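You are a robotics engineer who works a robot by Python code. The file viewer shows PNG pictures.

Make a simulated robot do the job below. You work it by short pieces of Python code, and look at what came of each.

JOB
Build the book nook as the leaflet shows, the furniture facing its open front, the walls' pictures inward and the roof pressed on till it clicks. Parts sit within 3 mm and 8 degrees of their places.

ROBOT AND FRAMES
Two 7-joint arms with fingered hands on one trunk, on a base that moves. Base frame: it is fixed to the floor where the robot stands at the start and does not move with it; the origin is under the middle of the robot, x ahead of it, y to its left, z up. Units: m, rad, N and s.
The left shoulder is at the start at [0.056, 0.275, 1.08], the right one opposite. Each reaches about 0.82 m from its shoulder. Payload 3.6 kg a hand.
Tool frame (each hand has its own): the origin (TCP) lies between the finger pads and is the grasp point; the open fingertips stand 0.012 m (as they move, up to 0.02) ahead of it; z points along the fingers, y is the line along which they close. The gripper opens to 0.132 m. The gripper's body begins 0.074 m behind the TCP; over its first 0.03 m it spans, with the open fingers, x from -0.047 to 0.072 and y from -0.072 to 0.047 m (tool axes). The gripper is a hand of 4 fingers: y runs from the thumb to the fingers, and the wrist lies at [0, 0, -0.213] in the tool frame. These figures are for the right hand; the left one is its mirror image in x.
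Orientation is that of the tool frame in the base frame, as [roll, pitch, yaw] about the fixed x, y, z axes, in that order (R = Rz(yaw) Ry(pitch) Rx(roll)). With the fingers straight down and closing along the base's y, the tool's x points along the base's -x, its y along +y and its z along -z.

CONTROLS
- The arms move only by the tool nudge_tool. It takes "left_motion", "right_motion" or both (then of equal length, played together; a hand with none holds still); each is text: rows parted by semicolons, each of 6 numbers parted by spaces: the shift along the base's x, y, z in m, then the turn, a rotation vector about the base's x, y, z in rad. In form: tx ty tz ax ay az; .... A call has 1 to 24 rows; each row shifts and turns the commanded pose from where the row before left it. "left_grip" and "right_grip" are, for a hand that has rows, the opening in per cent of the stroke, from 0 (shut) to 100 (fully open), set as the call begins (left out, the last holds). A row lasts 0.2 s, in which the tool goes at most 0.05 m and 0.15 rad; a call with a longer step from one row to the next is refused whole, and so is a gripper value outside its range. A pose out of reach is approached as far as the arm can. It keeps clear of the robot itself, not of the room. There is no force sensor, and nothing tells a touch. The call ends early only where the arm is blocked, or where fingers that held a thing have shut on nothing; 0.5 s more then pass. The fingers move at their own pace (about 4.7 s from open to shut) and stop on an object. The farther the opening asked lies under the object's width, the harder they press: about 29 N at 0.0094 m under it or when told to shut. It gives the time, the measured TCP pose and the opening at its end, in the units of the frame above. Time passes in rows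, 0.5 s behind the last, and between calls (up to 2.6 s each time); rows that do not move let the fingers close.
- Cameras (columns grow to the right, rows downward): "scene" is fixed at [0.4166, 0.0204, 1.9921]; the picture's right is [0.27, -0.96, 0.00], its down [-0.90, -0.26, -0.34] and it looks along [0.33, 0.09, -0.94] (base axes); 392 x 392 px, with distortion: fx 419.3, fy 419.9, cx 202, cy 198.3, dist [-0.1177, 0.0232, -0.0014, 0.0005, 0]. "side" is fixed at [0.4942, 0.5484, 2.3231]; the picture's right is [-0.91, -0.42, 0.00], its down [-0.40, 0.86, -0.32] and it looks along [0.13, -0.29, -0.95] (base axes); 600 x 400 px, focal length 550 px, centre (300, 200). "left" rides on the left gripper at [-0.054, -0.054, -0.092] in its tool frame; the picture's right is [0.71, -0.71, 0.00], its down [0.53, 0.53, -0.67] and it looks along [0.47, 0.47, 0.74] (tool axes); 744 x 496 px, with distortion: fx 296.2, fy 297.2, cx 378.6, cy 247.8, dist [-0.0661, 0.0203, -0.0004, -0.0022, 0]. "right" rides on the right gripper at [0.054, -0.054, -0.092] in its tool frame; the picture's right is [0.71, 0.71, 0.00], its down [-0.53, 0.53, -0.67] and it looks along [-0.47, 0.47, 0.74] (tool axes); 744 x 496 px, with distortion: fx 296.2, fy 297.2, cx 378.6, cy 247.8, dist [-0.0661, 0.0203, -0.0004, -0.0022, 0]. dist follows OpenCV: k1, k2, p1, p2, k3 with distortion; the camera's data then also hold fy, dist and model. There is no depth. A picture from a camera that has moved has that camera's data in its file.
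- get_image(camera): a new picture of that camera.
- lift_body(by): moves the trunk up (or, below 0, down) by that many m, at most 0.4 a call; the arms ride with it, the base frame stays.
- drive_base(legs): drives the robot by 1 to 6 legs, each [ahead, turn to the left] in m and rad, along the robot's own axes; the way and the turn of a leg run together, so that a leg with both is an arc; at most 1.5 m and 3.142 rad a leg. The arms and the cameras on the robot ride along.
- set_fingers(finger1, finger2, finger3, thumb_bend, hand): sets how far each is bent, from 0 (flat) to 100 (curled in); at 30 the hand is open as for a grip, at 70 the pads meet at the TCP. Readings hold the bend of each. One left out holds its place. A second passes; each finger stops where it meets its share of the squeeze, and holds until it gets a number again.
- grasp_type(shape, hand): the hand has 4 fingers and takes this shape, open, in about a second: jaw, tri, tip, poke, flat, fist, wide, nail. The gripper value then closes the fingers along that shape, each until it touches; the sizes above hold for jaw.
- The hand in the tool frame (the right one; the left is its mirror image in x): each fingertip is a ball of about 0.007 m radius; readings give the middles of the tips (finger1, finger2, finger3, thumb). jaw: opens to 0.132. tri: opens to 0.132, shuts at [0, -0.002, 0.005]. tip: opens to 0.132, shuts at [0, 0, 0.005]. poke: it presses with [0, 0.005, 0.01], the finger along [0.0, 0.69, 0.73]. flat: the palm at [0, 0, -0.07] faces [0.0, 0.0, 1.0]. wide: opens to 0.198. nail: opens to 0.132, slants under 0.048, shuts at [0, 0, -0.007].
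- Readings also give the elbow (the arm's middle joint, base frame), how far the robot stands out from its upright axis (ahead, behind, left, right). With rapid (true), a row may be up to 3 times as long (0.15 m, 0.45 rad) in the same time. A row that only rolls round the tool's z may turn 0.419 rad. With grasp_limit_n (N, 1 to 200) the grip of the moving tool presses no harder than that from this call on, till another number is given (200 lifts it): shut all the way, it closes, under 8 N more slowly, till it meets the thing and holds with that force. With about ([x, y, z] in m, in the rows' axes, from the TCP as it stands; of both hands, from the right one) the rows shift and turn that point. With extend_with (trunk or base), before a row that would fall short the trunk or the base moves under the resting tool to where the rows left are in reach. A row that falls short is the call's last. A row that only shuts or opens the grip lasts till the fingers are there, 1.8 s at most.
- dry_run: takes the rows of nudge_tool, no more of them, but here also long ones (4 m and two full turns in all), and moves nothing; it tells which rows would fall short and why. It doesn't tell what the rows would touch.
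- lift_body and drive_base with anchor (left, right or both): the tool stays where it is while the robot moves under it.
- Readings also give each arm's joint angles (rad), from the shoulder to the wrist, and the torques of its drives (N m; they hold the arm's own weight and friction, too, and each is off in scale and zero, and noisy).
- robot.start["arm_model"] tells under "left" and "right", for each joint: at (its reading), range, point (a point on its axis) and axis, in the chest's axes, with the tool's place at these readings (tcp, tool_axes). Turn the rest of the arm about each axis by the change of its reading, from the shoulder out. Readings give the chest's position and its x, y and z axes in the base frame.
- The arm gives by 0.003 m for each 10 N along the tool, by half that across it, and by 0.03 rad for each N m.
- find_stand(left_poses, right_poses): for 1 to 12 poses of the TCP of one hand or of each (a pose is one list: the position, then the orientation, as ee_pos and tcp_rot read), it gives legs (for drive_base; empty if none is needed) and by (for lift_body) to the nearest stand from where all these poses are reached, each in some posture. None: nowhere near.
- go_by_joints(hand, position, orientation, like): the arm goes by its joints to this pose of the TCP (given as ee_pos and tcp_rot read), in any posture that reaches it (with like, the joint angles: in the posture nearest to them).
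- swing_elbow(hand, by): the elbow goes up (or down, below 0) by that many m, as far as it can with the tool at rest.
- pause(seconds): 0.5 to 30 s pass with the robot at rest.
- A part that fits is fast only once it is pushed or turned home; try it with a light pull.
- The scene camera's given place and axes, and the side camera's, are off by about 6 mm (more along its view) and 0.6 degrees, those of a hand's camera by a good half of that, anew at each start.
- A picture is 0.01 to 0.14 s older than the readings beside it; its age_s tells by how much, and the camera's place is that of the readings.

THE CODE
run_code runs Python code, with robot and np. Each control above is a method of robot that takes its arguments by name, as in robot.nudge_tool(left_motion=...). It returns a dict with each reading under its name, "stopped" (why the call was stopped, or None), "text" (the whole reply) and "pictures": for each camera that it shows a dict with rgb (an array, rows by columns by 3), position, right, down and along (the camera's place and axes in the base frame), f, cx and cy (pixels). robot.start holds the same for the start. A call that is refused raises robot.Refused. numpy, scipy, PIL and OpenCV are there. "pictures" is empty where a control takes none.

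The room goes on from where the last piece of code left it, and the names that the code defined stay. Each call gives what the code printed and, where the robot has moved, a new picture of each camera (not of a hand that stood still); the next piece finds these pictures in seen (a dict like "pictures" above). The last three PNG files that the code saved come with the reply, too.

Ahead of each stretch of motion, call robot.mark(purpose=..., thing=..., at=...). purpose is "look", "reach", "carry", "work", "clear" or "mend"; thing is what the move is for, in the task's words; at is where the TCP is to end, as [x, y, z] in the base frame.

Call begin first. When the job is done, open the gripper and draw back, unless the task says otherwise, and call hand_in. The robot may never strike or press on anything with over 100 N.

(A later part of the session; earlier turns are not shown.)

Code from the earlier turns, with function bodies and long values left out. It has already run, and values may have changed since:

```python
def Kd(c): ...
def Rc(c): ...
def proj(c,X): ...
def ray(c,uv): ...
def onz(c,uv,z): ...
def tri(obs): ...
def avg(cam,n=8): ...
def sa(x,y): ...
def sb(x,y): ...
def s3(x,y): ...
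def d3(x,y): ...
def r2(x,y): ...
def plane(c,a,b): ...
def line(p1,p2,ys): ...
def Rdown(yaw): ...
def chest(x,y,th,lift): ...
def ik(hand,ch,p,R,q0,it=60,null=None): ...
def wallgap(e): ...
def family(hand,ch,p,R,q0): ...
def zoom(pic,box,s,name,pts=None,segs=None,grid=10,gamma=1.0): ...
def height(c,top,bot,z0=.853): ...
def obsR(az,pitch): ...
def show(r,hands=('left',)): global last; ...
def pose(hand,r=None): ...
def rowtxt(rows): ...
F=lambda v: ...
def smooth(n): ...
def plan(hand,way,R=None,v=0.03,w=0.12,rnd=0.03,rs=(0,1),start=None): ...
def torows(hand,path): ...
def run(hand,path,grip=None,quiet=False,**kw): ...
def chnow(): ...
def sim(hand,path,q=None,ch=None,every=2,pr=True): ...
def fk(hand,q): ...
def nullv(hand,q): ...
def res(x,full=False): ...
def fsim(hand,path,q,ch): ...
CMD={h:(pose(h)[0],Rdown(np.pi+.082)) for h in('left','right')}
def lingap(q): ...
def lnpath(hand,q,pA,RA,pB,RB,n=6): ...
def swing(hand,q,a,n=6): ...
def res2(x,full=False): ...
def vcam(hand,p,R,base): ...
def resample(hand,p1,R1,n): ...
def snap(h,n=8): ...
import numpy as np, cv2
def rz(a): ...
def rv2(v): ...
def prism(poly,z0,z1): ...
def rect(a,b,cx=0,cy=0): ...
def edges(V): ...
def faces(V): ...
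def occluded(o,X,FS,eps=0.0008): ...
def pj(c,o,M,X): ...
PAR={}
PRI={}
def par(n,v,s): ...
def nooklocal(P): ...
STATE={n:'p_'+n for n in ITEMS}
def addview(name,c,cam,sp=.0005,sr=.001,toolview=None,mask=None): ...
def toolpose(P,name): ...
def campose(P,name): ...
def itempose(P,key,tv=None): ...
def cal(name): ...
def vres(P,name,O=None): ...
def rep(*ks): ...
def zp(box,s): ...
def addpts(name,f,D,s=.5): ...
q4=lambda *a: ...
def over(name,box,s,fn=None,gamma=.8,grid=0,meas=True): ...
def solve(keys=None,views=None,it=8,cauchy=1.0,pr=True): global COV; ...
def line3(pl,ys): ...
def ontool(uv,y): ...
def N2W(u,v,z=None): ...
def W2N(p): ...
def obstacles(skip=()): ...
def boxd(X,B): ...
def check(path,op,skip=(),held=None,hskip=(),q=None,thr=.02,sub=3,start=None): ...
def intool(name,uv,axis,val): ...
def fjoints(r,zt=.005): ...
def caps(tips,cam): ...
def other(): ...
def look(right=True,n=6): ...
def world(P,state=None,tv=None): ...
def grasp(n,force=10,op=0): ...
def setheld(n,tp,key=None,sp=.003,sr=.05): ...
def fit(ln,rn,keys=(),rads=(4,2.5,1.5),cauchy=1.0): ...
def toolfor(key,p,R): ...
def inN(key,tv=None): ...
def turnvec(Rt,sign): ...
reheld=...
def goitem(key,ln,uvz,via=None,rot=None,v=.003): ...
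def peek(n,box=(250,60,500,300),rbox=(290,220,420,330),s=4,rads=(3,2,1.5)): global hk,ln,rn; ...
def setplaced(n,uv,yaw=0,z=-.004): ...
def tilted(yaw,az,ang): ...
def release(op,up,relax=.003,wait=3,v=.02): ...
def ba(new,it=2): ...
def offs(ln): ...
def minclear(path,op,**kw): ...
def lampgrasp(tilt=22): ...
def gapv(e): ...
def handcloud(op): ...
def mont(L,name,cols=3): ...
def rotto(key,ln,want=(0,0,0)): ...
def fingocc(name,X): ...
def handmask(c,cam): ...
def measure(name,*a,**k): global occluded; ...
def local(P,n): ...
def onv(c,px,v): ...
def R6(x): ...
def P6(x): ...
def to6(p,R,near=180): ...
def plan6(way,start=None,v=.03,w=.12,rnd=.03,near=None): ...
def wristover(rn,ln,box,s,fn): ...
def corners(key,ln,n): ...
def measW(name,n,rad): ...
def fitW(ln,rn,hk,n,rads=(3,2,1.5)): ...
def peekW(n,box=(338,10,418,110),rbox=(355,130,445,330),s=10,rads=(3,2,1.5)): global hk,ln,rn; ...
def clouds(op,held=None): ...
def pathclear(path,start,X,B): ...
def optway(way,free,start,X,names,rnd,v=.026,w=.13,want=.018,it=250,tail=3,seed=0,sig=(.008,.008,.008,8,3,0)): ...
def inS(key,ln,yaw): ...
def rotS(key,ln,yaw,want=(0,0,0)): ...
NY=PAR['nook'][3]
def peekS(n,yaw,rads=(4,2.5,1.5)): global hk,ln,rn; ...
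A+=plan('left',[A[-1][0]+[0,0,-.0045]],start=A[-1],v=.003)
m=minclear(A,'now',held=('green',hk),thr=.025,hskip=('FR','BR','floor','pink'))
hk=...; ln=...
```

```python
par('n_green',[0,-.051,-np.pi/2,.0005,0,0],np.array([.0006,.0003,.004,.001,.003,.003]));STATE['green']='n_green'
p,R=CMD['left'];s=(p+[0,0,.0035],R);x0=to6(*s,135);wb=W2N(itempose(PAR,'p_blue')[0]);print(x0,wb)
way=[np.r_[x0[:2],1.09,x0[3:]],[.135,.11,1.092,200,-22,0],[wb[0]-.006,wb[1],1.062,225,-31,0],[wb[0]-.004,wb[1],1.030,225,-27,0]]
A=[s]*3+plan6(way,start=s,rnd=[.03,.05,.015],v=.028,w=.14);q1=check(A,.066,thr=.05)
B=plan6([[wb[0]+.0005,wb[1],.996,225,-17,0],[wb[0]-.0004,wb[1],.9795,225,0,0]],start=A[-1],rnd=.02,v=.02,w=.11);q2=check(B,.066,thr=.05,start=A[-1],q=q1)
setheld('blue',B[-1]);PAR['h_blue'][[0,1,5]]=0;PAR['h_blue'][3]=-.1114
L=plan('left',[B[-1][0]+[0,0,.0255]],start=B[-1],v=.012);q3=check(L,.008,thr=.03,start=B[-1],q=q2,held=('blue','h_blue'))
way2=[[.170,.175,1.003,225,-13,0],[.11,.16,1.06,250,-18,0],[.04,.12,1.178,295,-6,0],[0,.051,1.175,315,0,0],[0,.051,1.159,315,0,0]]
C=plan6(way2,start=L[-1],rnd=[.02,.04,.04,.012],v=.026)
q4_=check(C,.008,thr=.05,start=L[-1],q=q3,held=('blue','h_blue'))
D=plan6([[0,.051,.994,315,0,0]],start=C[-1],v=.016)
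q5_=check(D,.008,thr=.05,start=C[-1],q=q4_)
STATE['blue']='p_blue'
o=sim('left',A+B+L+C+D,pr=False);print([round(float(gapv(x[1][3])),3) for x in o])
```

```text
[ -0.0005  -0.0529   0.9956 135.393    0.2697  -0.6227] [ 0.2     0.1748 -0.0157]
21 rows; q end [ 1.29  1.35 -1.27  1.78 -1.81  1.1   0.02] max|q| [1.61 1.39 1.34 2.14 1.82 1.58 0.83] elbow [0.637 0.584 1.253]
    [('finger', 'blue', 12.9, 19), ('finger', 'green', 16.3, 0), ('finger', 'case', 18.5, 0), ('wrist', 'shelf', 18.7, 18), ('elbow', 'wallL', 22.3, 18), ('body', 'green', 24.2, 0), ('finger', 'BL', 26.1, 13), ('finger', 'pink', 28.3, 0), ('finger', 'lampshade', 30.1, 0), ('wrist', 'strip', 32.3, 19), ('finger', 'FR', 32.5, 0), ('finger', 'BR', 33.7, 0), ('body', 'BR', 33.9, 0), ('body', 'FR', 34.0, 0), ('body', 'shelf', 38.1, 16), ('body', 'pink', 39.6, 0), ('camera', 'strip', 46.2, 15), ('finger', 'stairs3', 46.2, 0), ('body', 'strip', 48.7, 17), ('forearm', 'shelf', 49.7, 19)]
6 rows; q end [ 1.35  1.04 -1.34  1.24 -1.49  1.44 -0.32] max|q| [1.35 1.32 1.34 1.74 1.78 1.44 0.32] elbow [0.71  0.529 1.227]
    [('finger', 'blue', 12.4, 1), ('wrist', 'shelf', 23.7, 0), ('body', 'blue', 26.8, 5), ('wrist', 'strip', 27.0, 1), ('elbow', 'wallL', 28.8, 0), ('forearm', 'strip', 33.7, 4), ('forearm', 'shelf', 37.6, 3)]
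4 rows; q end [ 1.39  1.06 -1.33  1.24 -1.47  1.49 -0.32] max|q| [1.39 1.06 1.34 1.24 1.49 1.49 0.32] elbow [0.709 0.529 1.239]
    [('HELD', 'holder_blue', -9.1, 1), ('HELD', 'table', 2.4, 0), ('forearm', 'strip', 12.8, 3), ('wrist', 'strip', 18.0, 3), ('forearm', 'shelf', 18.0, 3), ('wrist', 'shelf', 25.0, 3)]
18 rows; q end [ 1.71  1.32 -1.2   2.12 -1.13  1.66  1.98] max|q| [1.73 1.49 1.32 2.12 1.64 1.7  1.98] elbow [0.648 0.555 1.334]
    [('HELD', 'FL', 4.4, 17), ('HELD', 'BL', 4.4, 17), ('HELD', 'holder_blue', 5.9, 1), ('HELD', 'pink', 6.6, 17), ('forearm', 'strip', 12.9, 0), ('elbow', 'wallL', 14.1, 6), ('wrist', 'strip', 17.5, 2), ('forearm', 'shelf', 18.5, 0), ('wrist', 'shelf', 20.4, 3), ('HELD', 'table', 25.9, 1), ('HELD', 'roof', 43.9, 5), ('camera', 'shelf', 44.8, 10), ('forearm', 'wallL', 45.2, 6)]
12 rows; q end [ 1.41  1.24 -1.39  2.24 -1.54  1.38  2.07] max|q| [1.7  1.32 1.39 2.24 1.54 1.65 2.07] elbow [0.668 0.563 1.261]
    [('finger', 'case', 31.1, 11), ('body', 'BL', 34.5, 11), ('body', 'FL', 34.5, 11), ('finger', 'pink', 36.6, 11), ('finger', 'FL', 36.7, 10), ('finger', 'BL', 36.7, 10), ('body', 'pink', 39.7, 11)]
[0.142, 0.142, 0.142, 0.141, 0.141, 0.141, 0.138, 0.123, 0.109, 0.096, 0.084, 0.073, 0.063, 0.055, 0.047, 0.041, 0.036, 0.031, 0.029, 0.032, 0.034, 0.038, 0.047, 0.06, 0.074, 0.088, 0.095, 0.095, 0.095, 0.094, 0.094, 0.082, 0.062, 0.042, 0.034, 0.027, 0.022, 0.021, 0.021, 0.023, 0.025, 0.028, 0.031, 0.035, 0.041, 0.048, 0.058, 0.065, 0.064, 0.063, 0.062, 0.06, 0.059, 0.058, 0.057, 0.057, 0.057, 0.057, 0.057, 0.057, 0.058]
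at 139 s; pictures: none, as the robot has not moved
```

```python
way=[np.r_[x0[:2],1.092,x0[3:]],[.135,.11,1.096,200,-20,-12],[wb[0]-.006,wb[1]-.015,1.064,225,-28,-18],[wb[0]-.004,wb[1]-.012,1.032,225,-25,-17]]
A=[s]*3+plan6(way,start=s,rnd=[.03,.05,.015],v=.028,w=.14);q1=check(A,.066,thr=.035)
B=plan6([[wb[0]+.0005,wb[1]-.005,.996,225,-15,-10],[wb[0]-.0004,wb[1],.9795,225,0,0]],start=A[-1],rnd=.02,v=.02,w=.11);q2=check(B,.066,thr=.035,start=A[-1],q=q1)
STATE['blue']='h_blue'
L=plan('left',[B[-1][0]+[0,0,.0255]],start=B[-1],v=.012);q3=check(L,.008,thr=.03,start=B[-1],q=q2,held=('blue','h_blue'))
wayB=[[.170,.160,1.004,225,-12,-2],[.125,.135,1.05,240,-17,-9],[.075,.11,1.18,285,-8,-10],[0,.051,1.177,315,0,0],[0,.051,1.16,315,0,0]]
C=plan6(wayB,start=L[-1],rnd=[.02,.04,.04,.012],v=.026)
q4_=check(C,.008,thr=.04,start=L[-1],q=q3,held=('blue','h_blue'))
STATE['blue']='p_blue'
o=sim('left',A+B+L+C,pr=False);print([round(float(gapv(x[1][3])),3) for x in o])
```

```text
21 rows; q end [ 1.42  1.19 -1.39  1.79 -2.    1.38  0.19] max|q| [1.63 1.24 1.39 2.14 2.01 1.61 0.83] elbow [0.68  0.553 1.259]
    [('finger', 'blue', 11.9, 19), ('wrist', 'shelf', 12.7, 18), ('finger', 'green', 16.3, 0), ('finger', 'case', 18.5, 0), ('body', 'green', 24.2, 0), ('wrist', 'strip', 26.2, 18), ('finger', 'pink', 28.3, 0), ('finger', 'lampshade', 30.1, 0), ('finger', 'BL', 30.5, 13), ('body', 'shelf', 32.5, 16), ('finger', 'FR', 32.5, 0), ('finger', 'BR', 33.7, 0), ('body', 'BR', 33.9, 0), ('body', 'FR', 34.0, 0)]
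7 rows; q end [ 1.35  1.04 -1.34  1.24 -1.49  1.44 -0.32] max|q| [1.41 1.19 1.39 1.76 1.97 1.44 0.32] elbow [0.71  0.529 1.226]
    [('finger', 'blue', 11.9, 0), ('wrist', 'shelf', 21.8, 1), ('wrist', 'strip', 23.3, 2), ('body', 'blue', 26.8, 6), ('forearm', 'strip', 33.1, 4)]
4 rows; q end [ 1.38  1.06 -1.32  1.24 -1.47  1.49 -0.32] max|q| [1.38 1.06 1.33 1.24 1.49 1.49 0.32] elbow [0.709 0.529 1.238]
    [('HELD', 'holder_blue', -9.1, 1), ('HELD', 'table', 2.4, 0), ('forearm', 'strip', 12.9, 3), ('wrist', 'strip', 18.0, 3), ('forearm', 'shelf', 18.1, 3), ('wrist', 'shelf', 25.0, 3)]
18 rows; q end [ 1.7   1.32 -1.19  2.11 -1.13  1.67  1.99] max|q| [1.73 1.32 1.33 2.11 1.73 1.79 1.99] elbow [0.649 0.555 1.333]
    [('HELD', 'FL', 5.4, 17), ('HELD', 'BL', 5.4, 17), ('HELD', 'holder_blue', 5.9, 1), ('HELD', 'pink', 7.5, 17), ('camera', 'shelf', 9.8, 9), ('forearm', 'strip', 12.9, 0), ('wrist', 'strip', 15.1, 2), ('wrist', 'shelf', 16.4, 3), ('forearm', 'shelf', 18.5, 0), ('camera', 'strip', 22.0, 9), ('HELD', 'table', 25.0, 1), ('body', 'shelf', 35.6, 10)]
[0.142, 0.142, 0.142, 0.141, 0.141, 0.141, 0.139, 0.129, 0.119, 0.11, 0.101, 0.093, 0.086, 0.079, 0.074, 0.07, 0.068, 0.066, 0.066, 0.067, 0.068, 0.069, 0.071, 0.074, 0.079, 0.085, 0.091, 0.095, 0.095, 0.095, 0.094, 0.094, 0.083, 0.066, 0.053, 0.05, 0.049, 0.05, 0.052, 0.055, 0.058, 0.061, 0.064, 0.067, 0.068, 0.067, 0.067, 0.066, 0.065, 0.064]
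at 139 s; pictures: none, as the robot has not moved
```

```python
robot.mark(purpose='clear',thing='green side wall',at=list(map(float,P6([x0[0],x0[1],1.058]))))
last=run('left',[s]*3+plan('left',[[p[0],p[1],1.058]],start=s,v=.025),grip=50)
x0=to6(*CMD['left'],135)
way=[[.008,-.043,1.09,140,-1,-1],[.135,.11,1.094,200,-23,-12],[wb[0]-.007,wb[1]-.015,1.060,225,-32,-18],[wb[0]-.004,wb[1]-.012,1.032,225,-26,-17]]
A=plan6(way,rnd=[.03,.05,.015],v=.028,w=.14);m=minclear(A,.066,thr=.035)
if m>9:
    robot.mark(purpose='reach',thing='blue side wall',at=list(map(float,P6([wb[0],wb[1],.98]))))
    last=run('left',A)
    ln,rn=look();fit(ln,rn,[]);print(gapv(np.array(last['left_elbow'])))
    mont([over(ln,(100,0,660,400),2),over(rn,(272,0,552,320),3)],'a.png',2)
```

```text
stopped: None t 141.4
  left ee_pos [0.8066, 0.2067, 1.0586]
  left tcp_rot [3.133, -0.01, 2.447]
  left width 0.0658
  left bend [50.0, 50.0, 50.0, 50.0]
  left fingertips [[-0.0398, 0.0006, 0.0041], [-0.001, 0.0389, 0.005], [0.0399, -0.0009, 0.0051], [0.0001, -0.0401, 0.005]]
  left joint angles [1.564, 0.925, -1.248, 2.122, -1.401, 1.559, -0.826]
  left elbow [0.7393, 0.4856, 1.2768]
  base [0.4591, 0.034, 0.081] out [0.41, 0.25, 0.488, 0.429] chest [0.4667, 0.0332, 1.2043] [0.9966, 0.0816, -0.014]
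  err mm [1.6 0.8 0.6] deg [ 0.15 -0.2   0.21]
15 rows; q end [ 1.4   1.2  -1.37  1.81 -2.03  1.39  0.2 ] max|q| [1.61 1.26 1.37 2.12 2.07 1.6  0.82] elbow [0.678 0.555 1.255]
    [('finger', 'blue', 11.6, 13), ('finger', 'green', 21.3, 0), ('wrist', 'shelf', 26.3, 14), ('finger', 'BL', 27.2, 7), ('finger', 'pink', 32.4, 6), ('wrist', 'strip', 34.3, 14)]
stopped: None t 144.8
  left ee_pos [0.9843, 0.4367, 1.031]
  left tcp_rot [-3.02, 0.537, -2.241]
  left width 0.0658
  left bend [50.0, 50.0, 50.0, 50.0]
  left fingertips [[-0.0398, 0.0006, 0.0041], [-0.001, 0.0389, 0.005], [0.0399, -0.0009, 0.0051], [0.0001, -0.0401, 0.005]]
  left joint angles [1.403, 1.197, -1.375, 1.81, -2.037, 1.389, 0.204]
  left elbow [0.6788, 0.5571, 1.2577]
  base [0.4591, 0.034, 0.081] out [0.602, 0.25, 0.575, 0.429] chest [0.4662, 0.0337, 1.207] [0.9966, 0.0816, -0.0136]
  err mm [ 0.8 -0.  -1. ] deg [ 0.38 -0.22  0.13]
L53 tool-cmd mm [ 0.2  0.7 -1. ]
{'L53': (505, 0.12), 'Q53': (123, 0.13)}
v_L53 [-0.5  0.4 -0.2 -0.5  1.9 -0.2] +- [0.  0.2 0.1 0.8 0.4 0.4]
0.06426488632564908
at 145 s; pictures: scene, left, side, a.png
```

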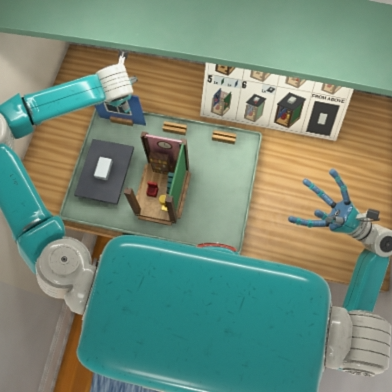

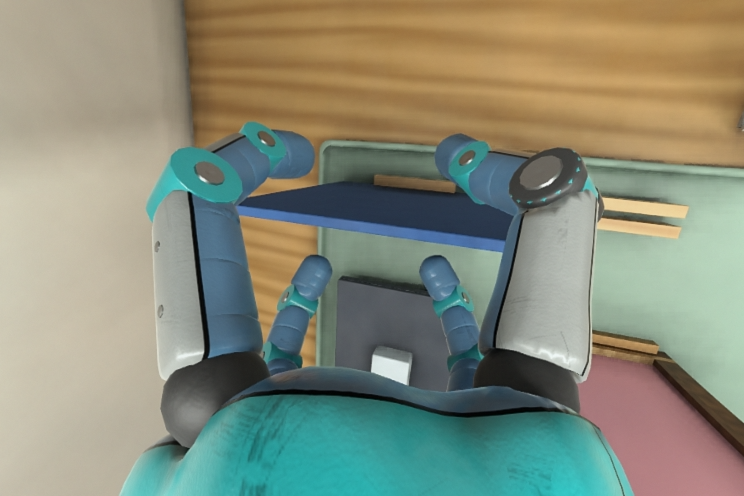

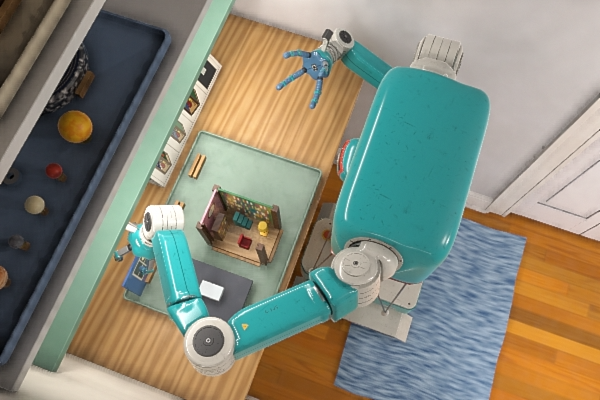

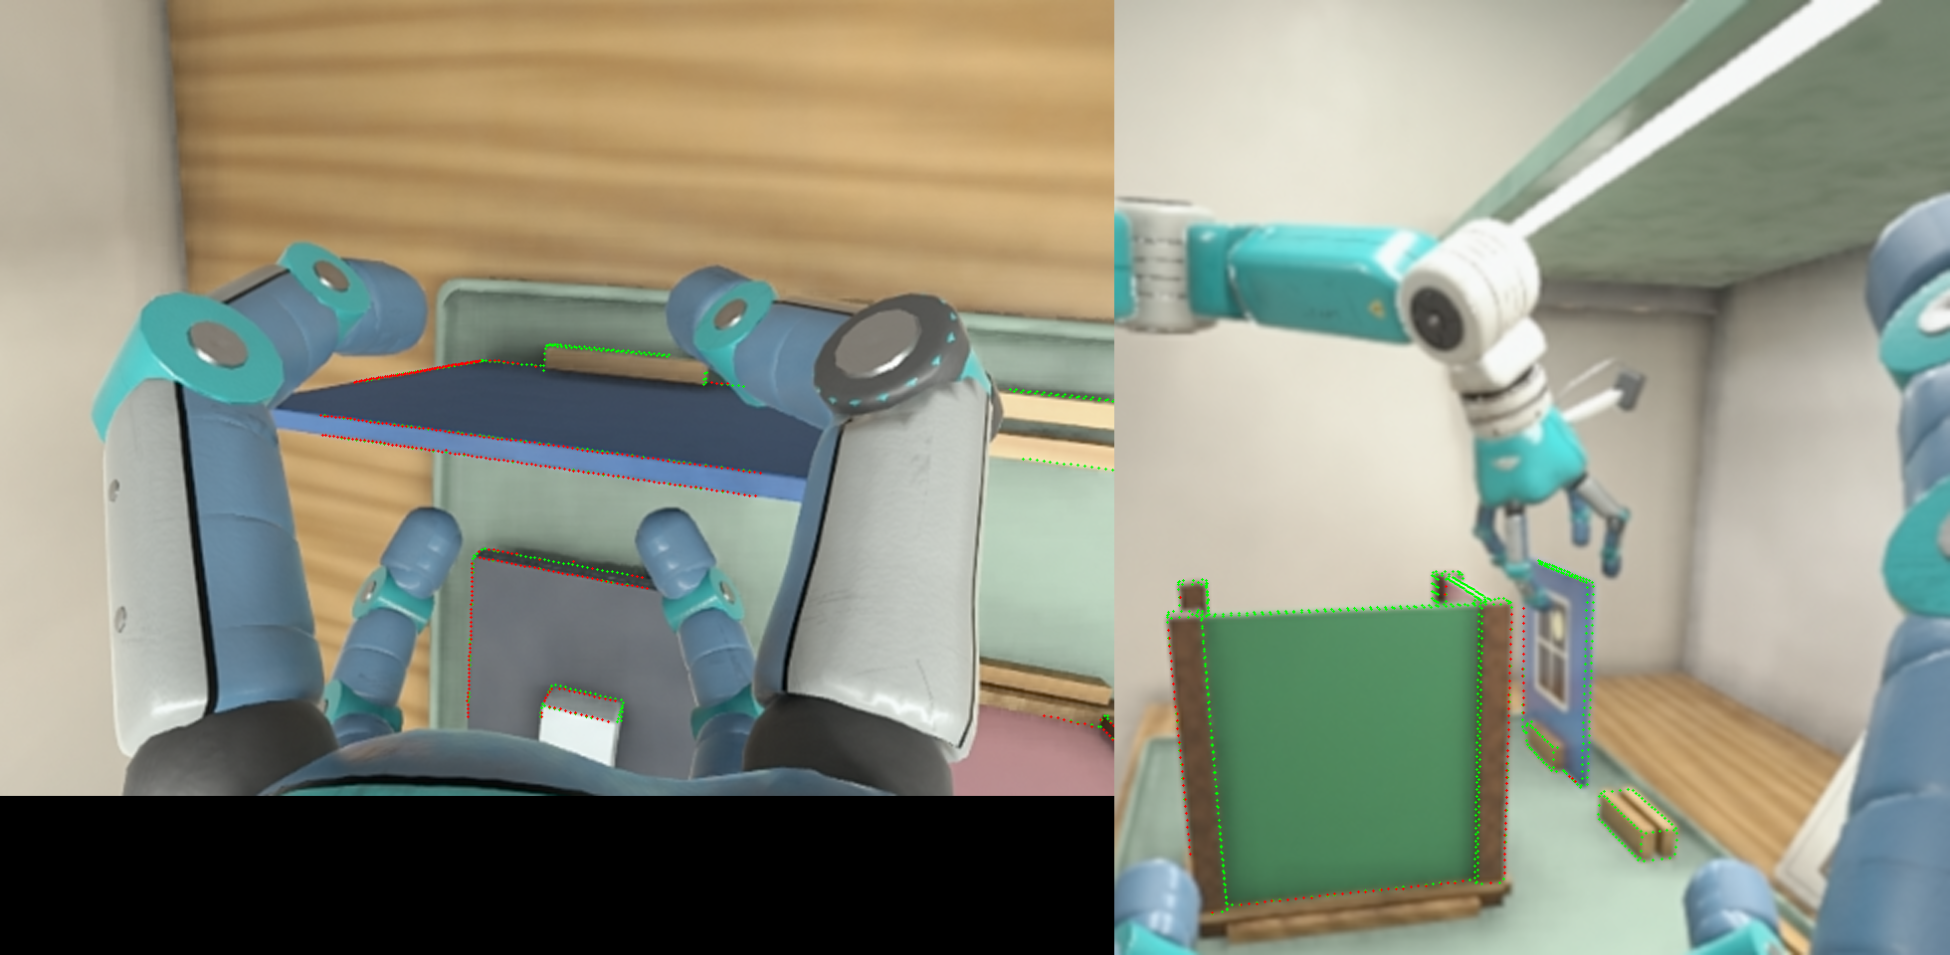

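```python
way=[[wb[0]+.0005,wb[1]-.005,.996,225,-15,-10],[wb[0]-.0005,wb[1]-.0007,.980,225,0,0]]
A=plan6(way,rnd=.02,v=.02,w=.11);m=minclear(A,.066,thr=.03)
if m>8: last=run('left',A)
ln,rn=look();fit(ln,rn,[]);print(to6(*toolpose(PAR,ln)).round(4),inN('p_blue'))
mont([over(ln,(100,0,660,400),2),over(rn,(272,0,552,320),3)],'a.png',2)
```

```text
7 rows; q end [ 1.33  1.04 -1.32  1.24 -1.5   1.45 -0.32] max|q| [1.39 1.19 1.37 1.77 1.99 1.45 0.32] elbow [0.71  0.529 1.226]
    [('finger', 'blue', 11.6, 0), ('wrist', 'shelf', 23.6, 1), ('wrist', 'strip', 24.1, 2), ('body', 'blue', 27.3, 6)]
stopped: None t 146.6
  left ee_pos [0.9871, 0.4486, 0.9803]
  left tcp_rot [3.135, 0.003, -2.274]
  left width 0.0658
  left bend [50.0, 50.0, 50.0, 50.0]
  left fingertips [[-0.0398, 0.0006, 0.0041], [-0.001, 0.0389, 0.005], [0.0399, -0.0009, 0.0051], [0.0001, -0.0401, 0.005]]
  left joint angles [1.333, 1.035, -1.307, 1.241, -1.515, 1.464, -0.314]
  left elbow [0.7104, 0.5281, 1.2227]
  base [0.4591, 0.034, 0.081] out [0.663, 0.25, 0.54, 0.429] chest [0.4665, 0.0336, 1.207] [0.9966, 0.0816, -0.0138]
  err mm [1.  0.3 0.3] deg [0.38 0.18 0.11]
L54 tool-cmd mm [ 1.   1.2 -0.1]
{'L54': (325, 0.1), 'Q54': (118, 0.15)}
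v_L54 [-0.3 -0.7 -0.3 -1.3  0.4 -0.6] +- [0.1 0.2 0.1 0.5 0.4 0.7]
[  0.2002   0.1746   0.9796 225.0103   0.1409  -0.3317] (array([200. , 174.8, -15.7]), array([-0.  , -1.61, -0.02]))
at 147 s; pictures: scene, left, side, a.png
```

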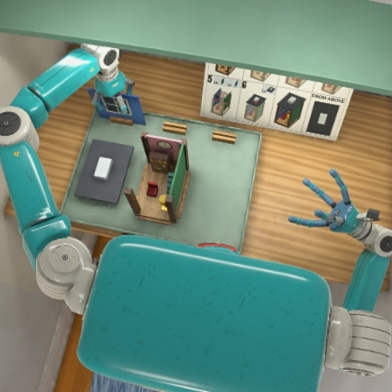

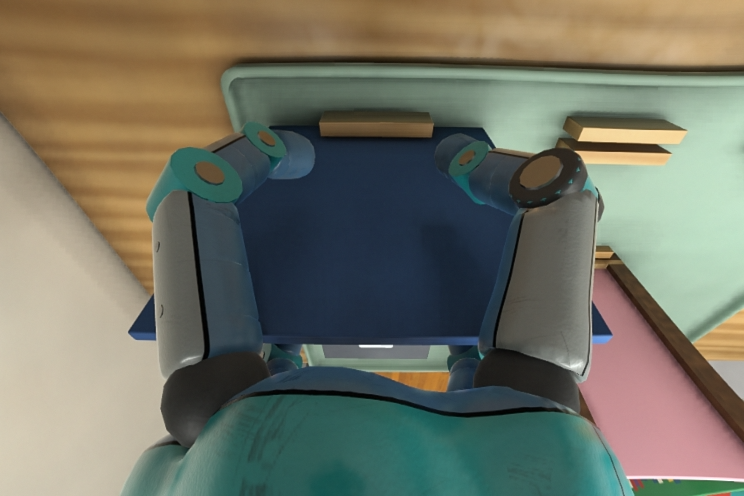

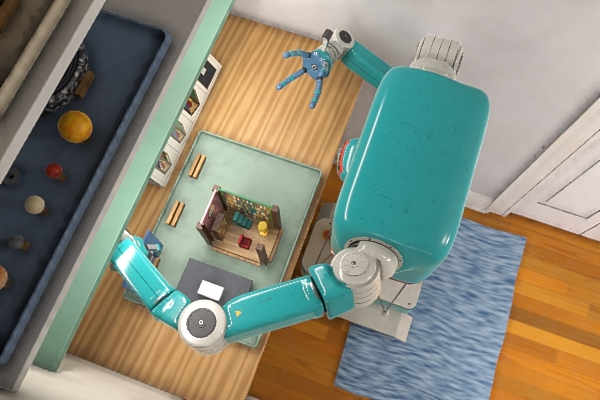

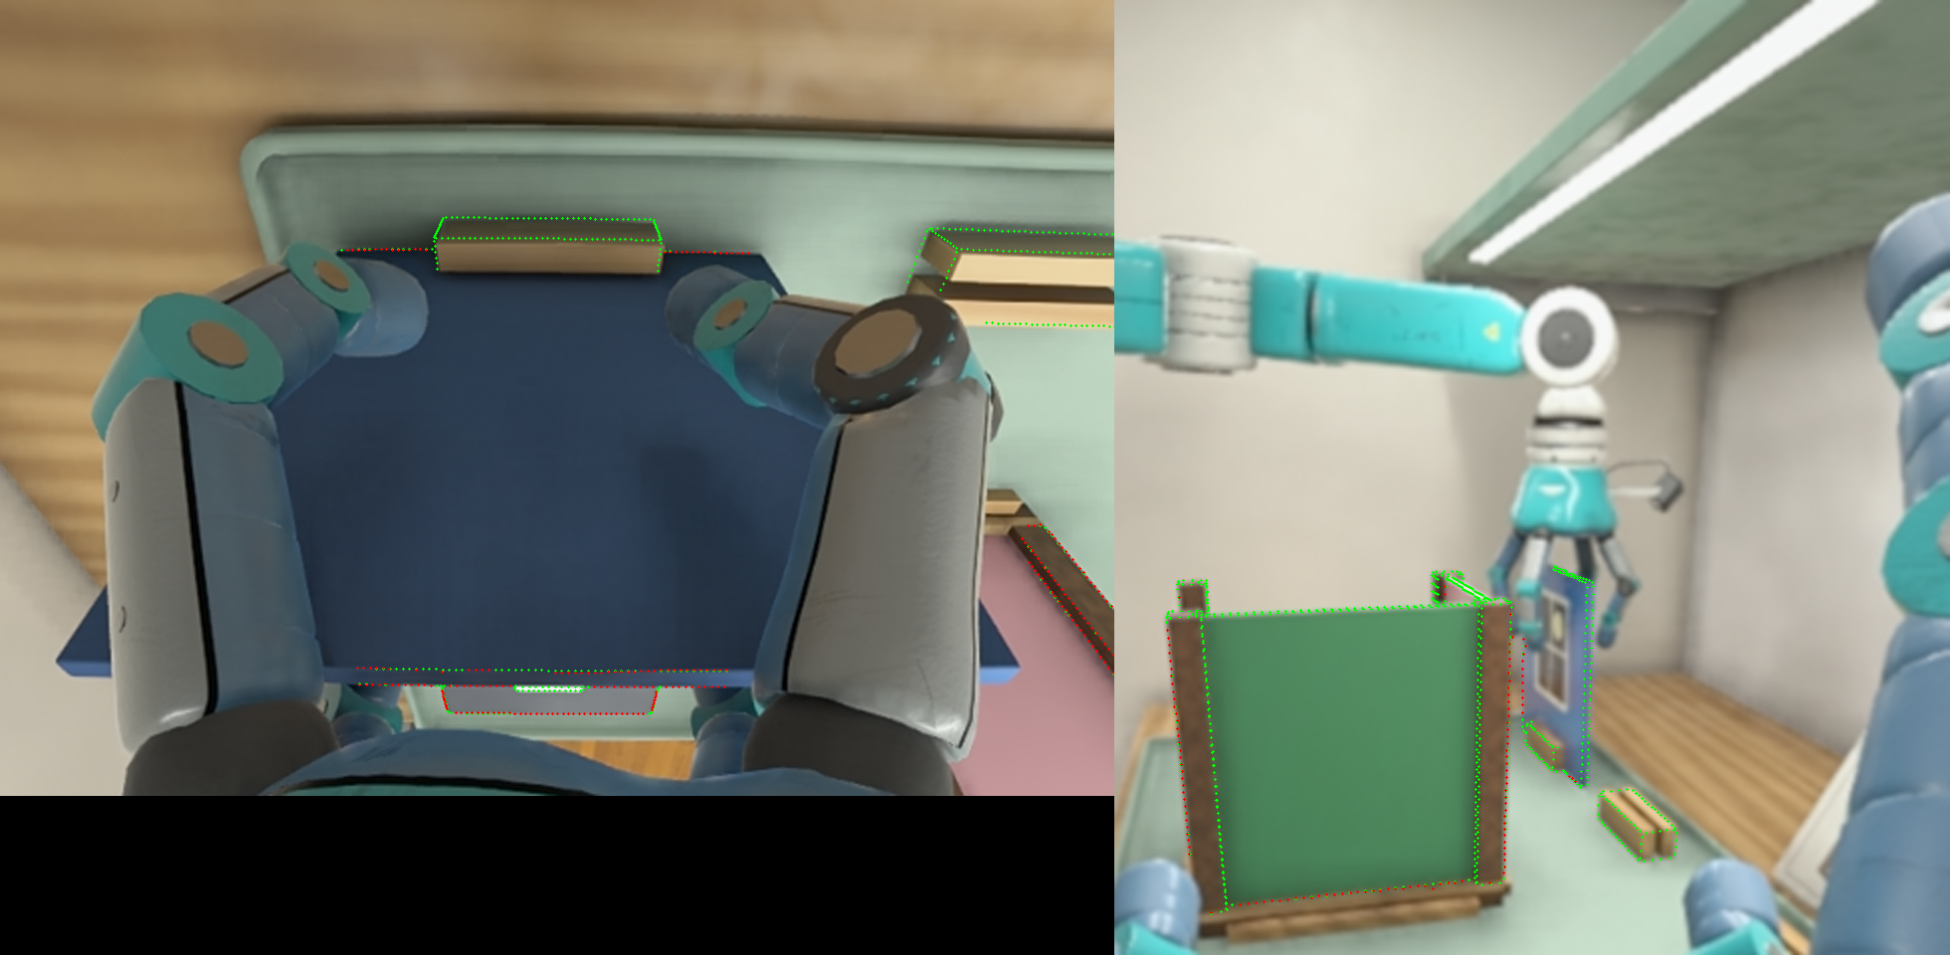

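```python
tp=toolpose(PAR,ln)
last=grasp('blue',15)
setheld('blue',tp);PAR['h_blue'][5]=0;PRI['h_blue'][0][5]=0
hk=reheld('blue');ln,rn=look();fit(ln,rn,[hk],(12,6,3,1.5));print(inN(hk,ln))
if .004<last['left_width']<.012:
    p,R=CMD['left']
    robot.mark(purpose='carry',thing='blue side wall',at=list(map(float,P6([0,.051,.995]))))
    last=run('left',[(p,R)]+plan('left',[p+[0,0,.0255]],v=.012))
peek('blue',(100,60,660,400),(360,100,490,300),2,rads=(8,4,2,1.5))
pt,Rt=toolfor(hk,P6([-.0007,.051-.0005,PAR['nook'][2]+.1603+.005]),rz(NY+np.pi/2));xt=to6(pt,Rt,315);print(xt.round(4))
wayB=[[.168,.160,1.004,225,-12,-2],[.12,.135,1.05,243,-17,-9],[.062,.108,1.18,288,-8,-11],xt+[0,0,.015,0,0,0],xt]
C=plan6(wayB,rnd=[.02,.04,.04,.012],v=.025)
m=minclear(C,'now',held=('blue',hk),thr=.045)
print(robot.dry_run(left_motion=rowtxt(torows('left',C)))['text'][:60])
```

```text
stopped: None t 149.9
  left ee_pos [0.9869, 0.4488, 0.9805]
  left tcp_rot [3.14, 0.0, -2.274]
  left width 0.0077
  left bend [70.0, 69.0, 69.0, 68.0]
  left fingertips [[-0.0088, 0.0002, 0.0037], [-0.0001, 0.0092, 0.0041], [0.0099, 0.0004, 0.0043], [0.0002, -0.0076, 0.0039]]
  left joint angles [1.33, 1.038, -1.304, 1.243, -1.511, 1.461, -0.316]
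  left elbow [0.7112, 0.5282, 1.2269]
  base [0.4591, 0.034, 0.081] out [0.663, 0.25, 0.541, 0.429] chest [0.4665, 0.0337, 1.207] [0.9966, 0.0816, -0.0139]
L55 tool-cmd mm [1.  1.2 0.6]
{'L55': (687, 0.07), 'Q55': (121, 0.15)}
v_L55 [-0.3 -0.3 -0.8  0.3 -0.2 -0.2] +- [0.2 0.3 0.2 0.7 0.8 0.8]
h_blue_55 [   0.1    0.6 2345.1 -111.3   -3.1   -7.5] +- [0.1 0.1 1.4 0.  1.  0.7]
(array([200.5, 174.6, -14.4]), array([-0.15, -0.42, -0.62]))
stopped: None t 151.4
  left ee_pos [0.9872, 0.4487, 1.0069]
  left tcp_rot [3.14, 0.0, -2.274]
  left width 0.0077
  left bend [70.0, 69.0, 69.0, 68.0]
  left fingertips [[-0.0076, -0.0007, 0.004], [-0.0001, 0.0092, 0.0041], [0.0099, 0.0004, 0.0043], [0.0002, -0.0076, 0.0039]]
  left joint angles [1.368, 1.054, -1.29, 1.244, -1.494, 1.508, -0.318]
  left elbow [0.7087, 0.5306, 1.2348]
  base [0.4591, 0.034, 0.081] out [0.664, 0.25, 0.541, 0.429] chest [0.4666, 0.0336, 1.207] [0.9966, 0.0816, -0.0139]
  err mm [1.1 0.4 1.4] deg [0.06 0.07 0.11]
L56 tool-cmd mm [0.8 1.1 0.8]
{'L56': (749, 0.07), 'Q56': (123, 0.12)}
v_L56 [-0.1 -0.  -0.9 -0.6  0.4 -0.2] +- [0.3 0.3 0.2 0.8 0.7 0.8]
h_blue_56 [   0.     1.  2345.2 -111.3   -4.7  -11.1] +- [0.1 0.1 1.3 0.  0.9 0.7]
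in nook [200.9 174.5  11.2] [-0.25 -0.61 -0.57]
torques [15.27, 5.39, 6.18, -0.03, 0.09, 0.1, 0.0]
[ -0.0009   0.0511   1.1595 315.6323   0.2721   0.6371]
18 rows; q end [ 1.66  1.31 -1.14  2.12 -1.14  1.68  2.  ] max|q| [1.68 1.32 1.29 2.12 1.75 1.81 2.  ] elbow [0.651 0.558 1.327]
    [('HELD', 'FL', 5.0, 17), ('HELD', 'BL', 5.0, 17), ('HELD', 'holder_blue', 6.5, 1), ('HELD', 'pink', 7.2, 17), ('forearm', 'strip', 12.7, 0), ('wrist', 'strip', 15.4, 2), ('wrist', 'shelf', 18.0, 3), ('forearm', 'shelf', 18.3, 0), ('camera', 'shelf', 20.6, 9), ('HELD', 'table', 25.6, 1), ('camera', 'strip', 32.7, 9), ('finger', 'BL', 39.4, 4), ('elbow', 'wallL', 39.7, 4), ('HELD', 'holder_green', 44.9, 2)]
every row is in reach
left fingertips at the last pose, as n
at 151 s; pictures: scene, left, side, a.png
```

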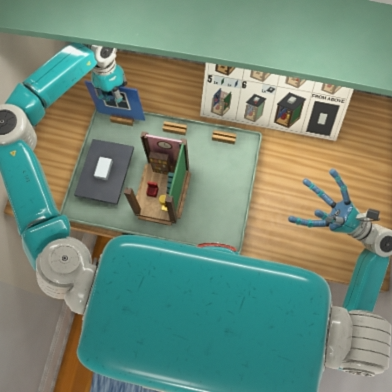

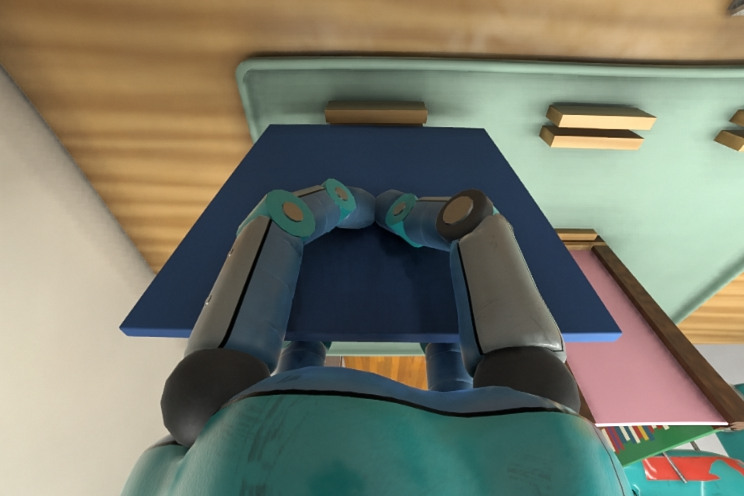

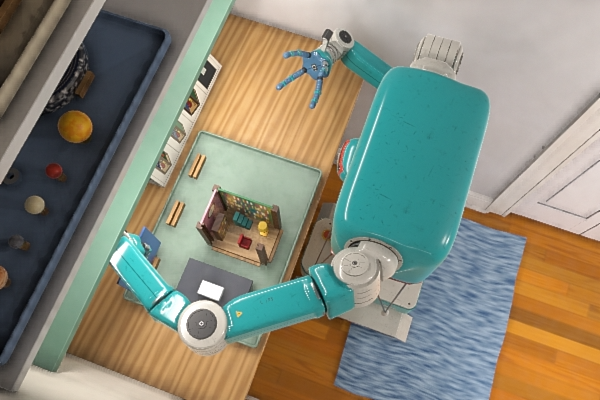

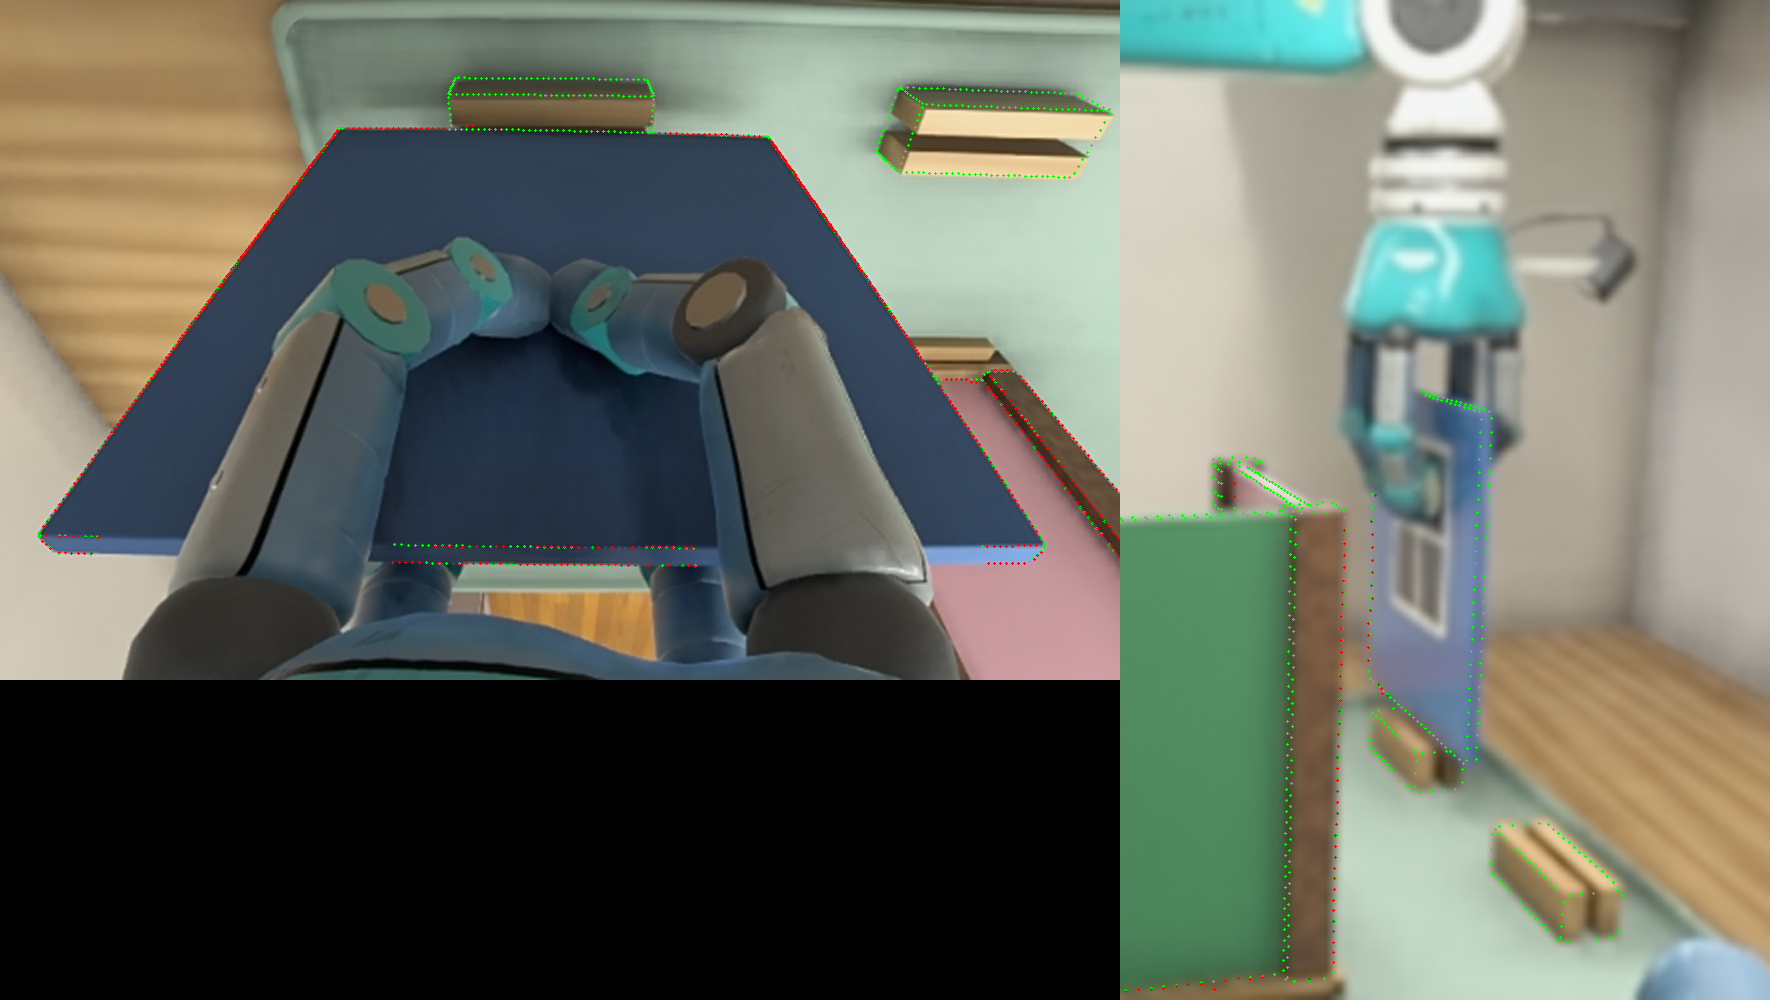

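```python
wayB[-1]=xt-[0,0,.0025,0,0,0];C=plan6(wayB,rnd=[.02,.04,.04,.012],v=.025)
last=run('left',C);peekS('blue',np.pi/2);print(gapv(np.array(last['left_elbow'])))
```

```text
stopped: None t 155.4
  left ee_pos [0.7982, 0.3108, 1.1578]
  left tcp_rot [3.125, -0.001, -0.698]
  left width 0.0077
  left bend [70.0, 69.0, 69.0, 68.0]
  left fingertips [[-0.0076, -0.0007, 0.004], [-0.0001, 0.0092, 0.0041], [0.0099, 0.0004, 0.0043], [0.0002, -0.0076, 0.0039]]
  left joint angles [1.656, 1.309, -1.134, 2.112, -1.134, 1.686, 2.002]
  left elbow [0.6512, 0.5541, 1.3257]
  base [0.4591, 0.034, 0.081] out [0.405, 0.25, 0.57, 0.429] chest [0.4668, 0.0336, 1.2051] [0.9966, 0.0816, -0.014]
  err mm [1.9 1.3 0.8] deg [-0.11  0.34 -0.22]
L57 tool-cmd mm [1.2 1.5 0.2]
{'L57': (1199, 0.08), 'Q57': (215, 0.14)}
v_L57 [-0.9 -0.9  0.2  1.3 -0.1 -0.3] +- [0.1 0.1 0.1 0.5 0.6 0.6]
h_blue_57 [  -0.     1.1 2346.2 -111.2   -6.1  -12.1] +- [0.1 0.1 1.4 0.  1.  0.7]
in nook [ -0.82  51.32 163.22] [ 0.1   0.25 -0.13] [[72.57, 51.15, 162.9], [-74.21, 51.48, 163.53]]
torques [10.04, 3.25, 5.43, -1.47, -0.02, -0.04, -0.03]
0.06504397145815766
at 155 s; pictures: scene, left, side, a.png
```

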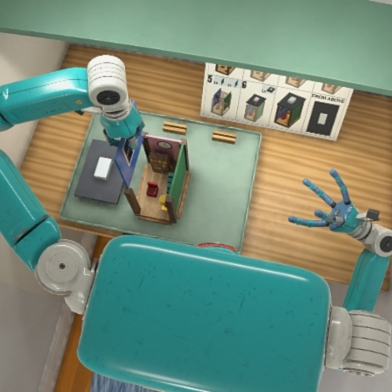

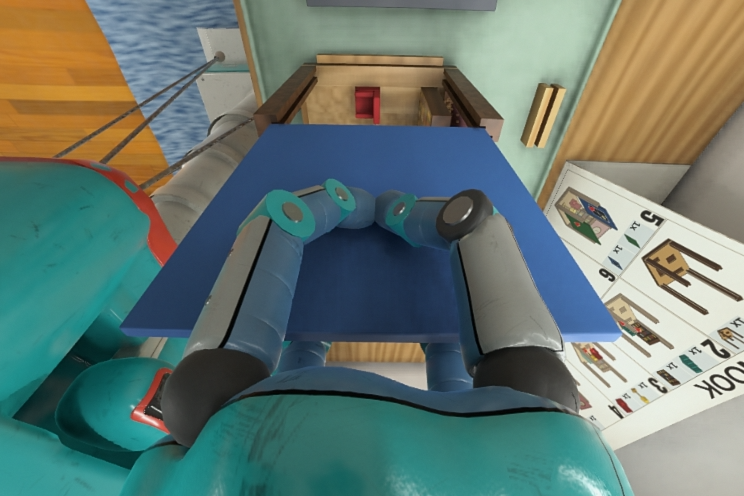

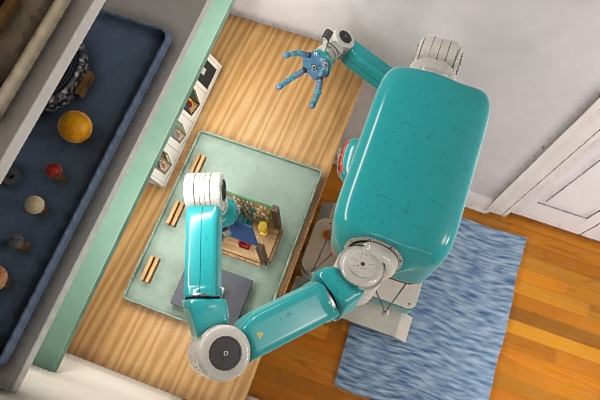

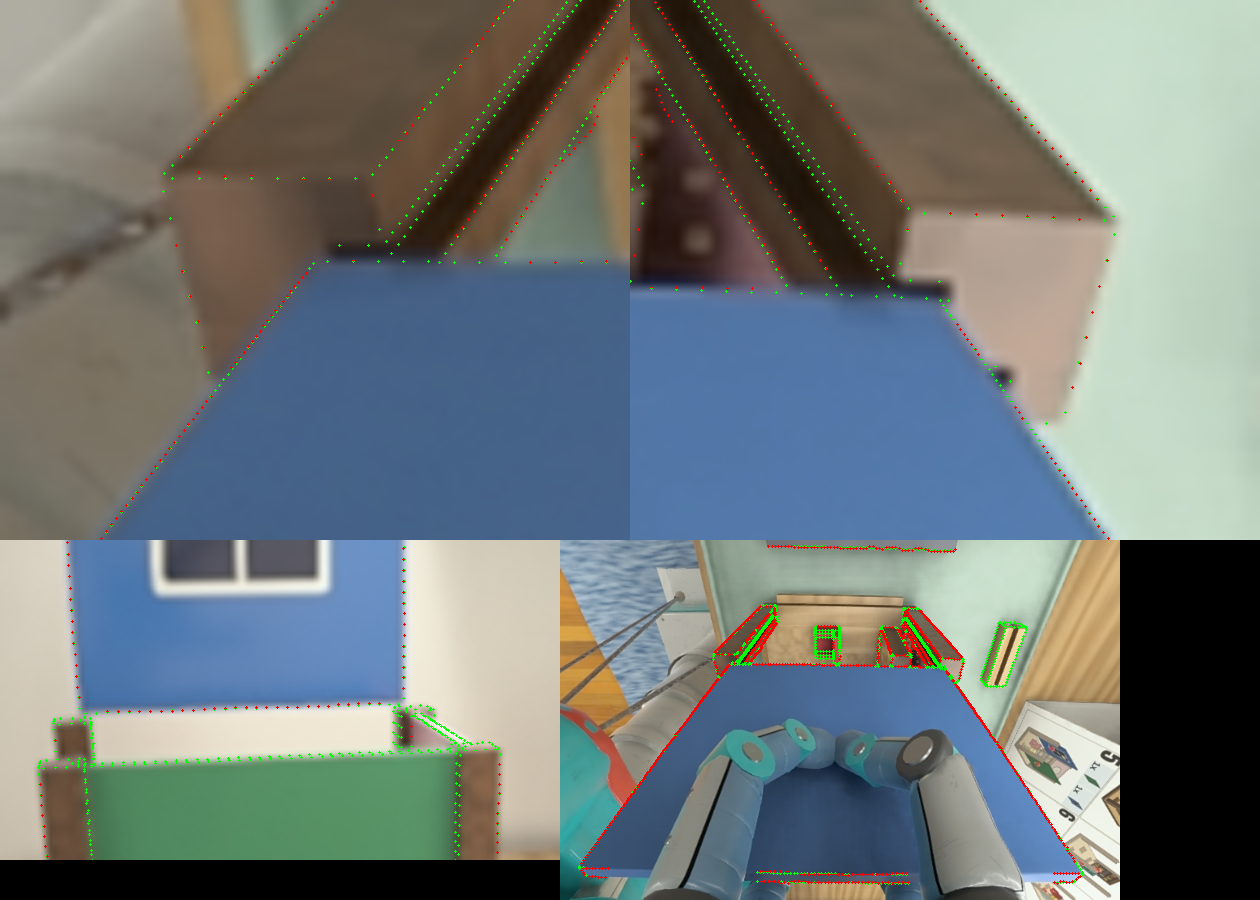

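```python
last=run('left',goitem(hk,ln,[-.0001,.05095,.157],via=.1612,rot=rotS(hk,ln,np.pi/2,(.1,.2,-.02)),v=.003))
peekS('blue',np.pi/2,(3,2,1.5))
```

```text
stopped: None t 156.2
  left ee_pos [0.7972, 0.3093, 1.1515]
  left tcp_rot [3.124, 0.0, -0.688]
  left width 0.0077
  left bend [70.0, 69.0, 69.0, 68.0]
  left fingertips [[-0.0076, -0.0007, 0.004], [-0.0001, 0.0092, 0.0041], [0.0099, 0.0004, 0.0043], [0.0002, -0.0076, 0.0039]]
  left joint angles [1.644, 1.307, -1.14, 2.121, -1.148, 1.674, 2.011]
  left elbow [0.6532, 0.5592, 1.3264]
  base [0.4591, 0.034, 0.081] out [0.405, 0.25, 0.571, 0.429] chest [0.4667, 0.0336, 1.2051] [0.9966, 0.0816, -0.0139]
  err mm [0.3 0.1 0.7] deg [-0.12  0.47  0.24]
L58 tool-cmd mm [0.4 0.8 0. ]
{'L58': (1204, 0.08), 'Q58': (212, 0.16)}
v_L58 [-0.3  0.1 -0.   1.5 -1.1 -0.4] +- [0.1 0.1 0.1 0.5 0.6 0.6]
h_blue_58 [   0.1    1.1 2345.4 -111.2   -5.9  -11.3] +- [0.1 0.1 1.6 0.  1.  0.7]
in nook [ -0.51  51.09 156.69] [0.03 0.3  0.29] [[72.88, 51.47, 156.3], [-73.89, 50.72, 157.07]]
torques [10.05, 3.14, 5.58, -1.26, 0.0, -0.05, 0.05]
at 156 s; pictures: scene, left, side, a.png
```

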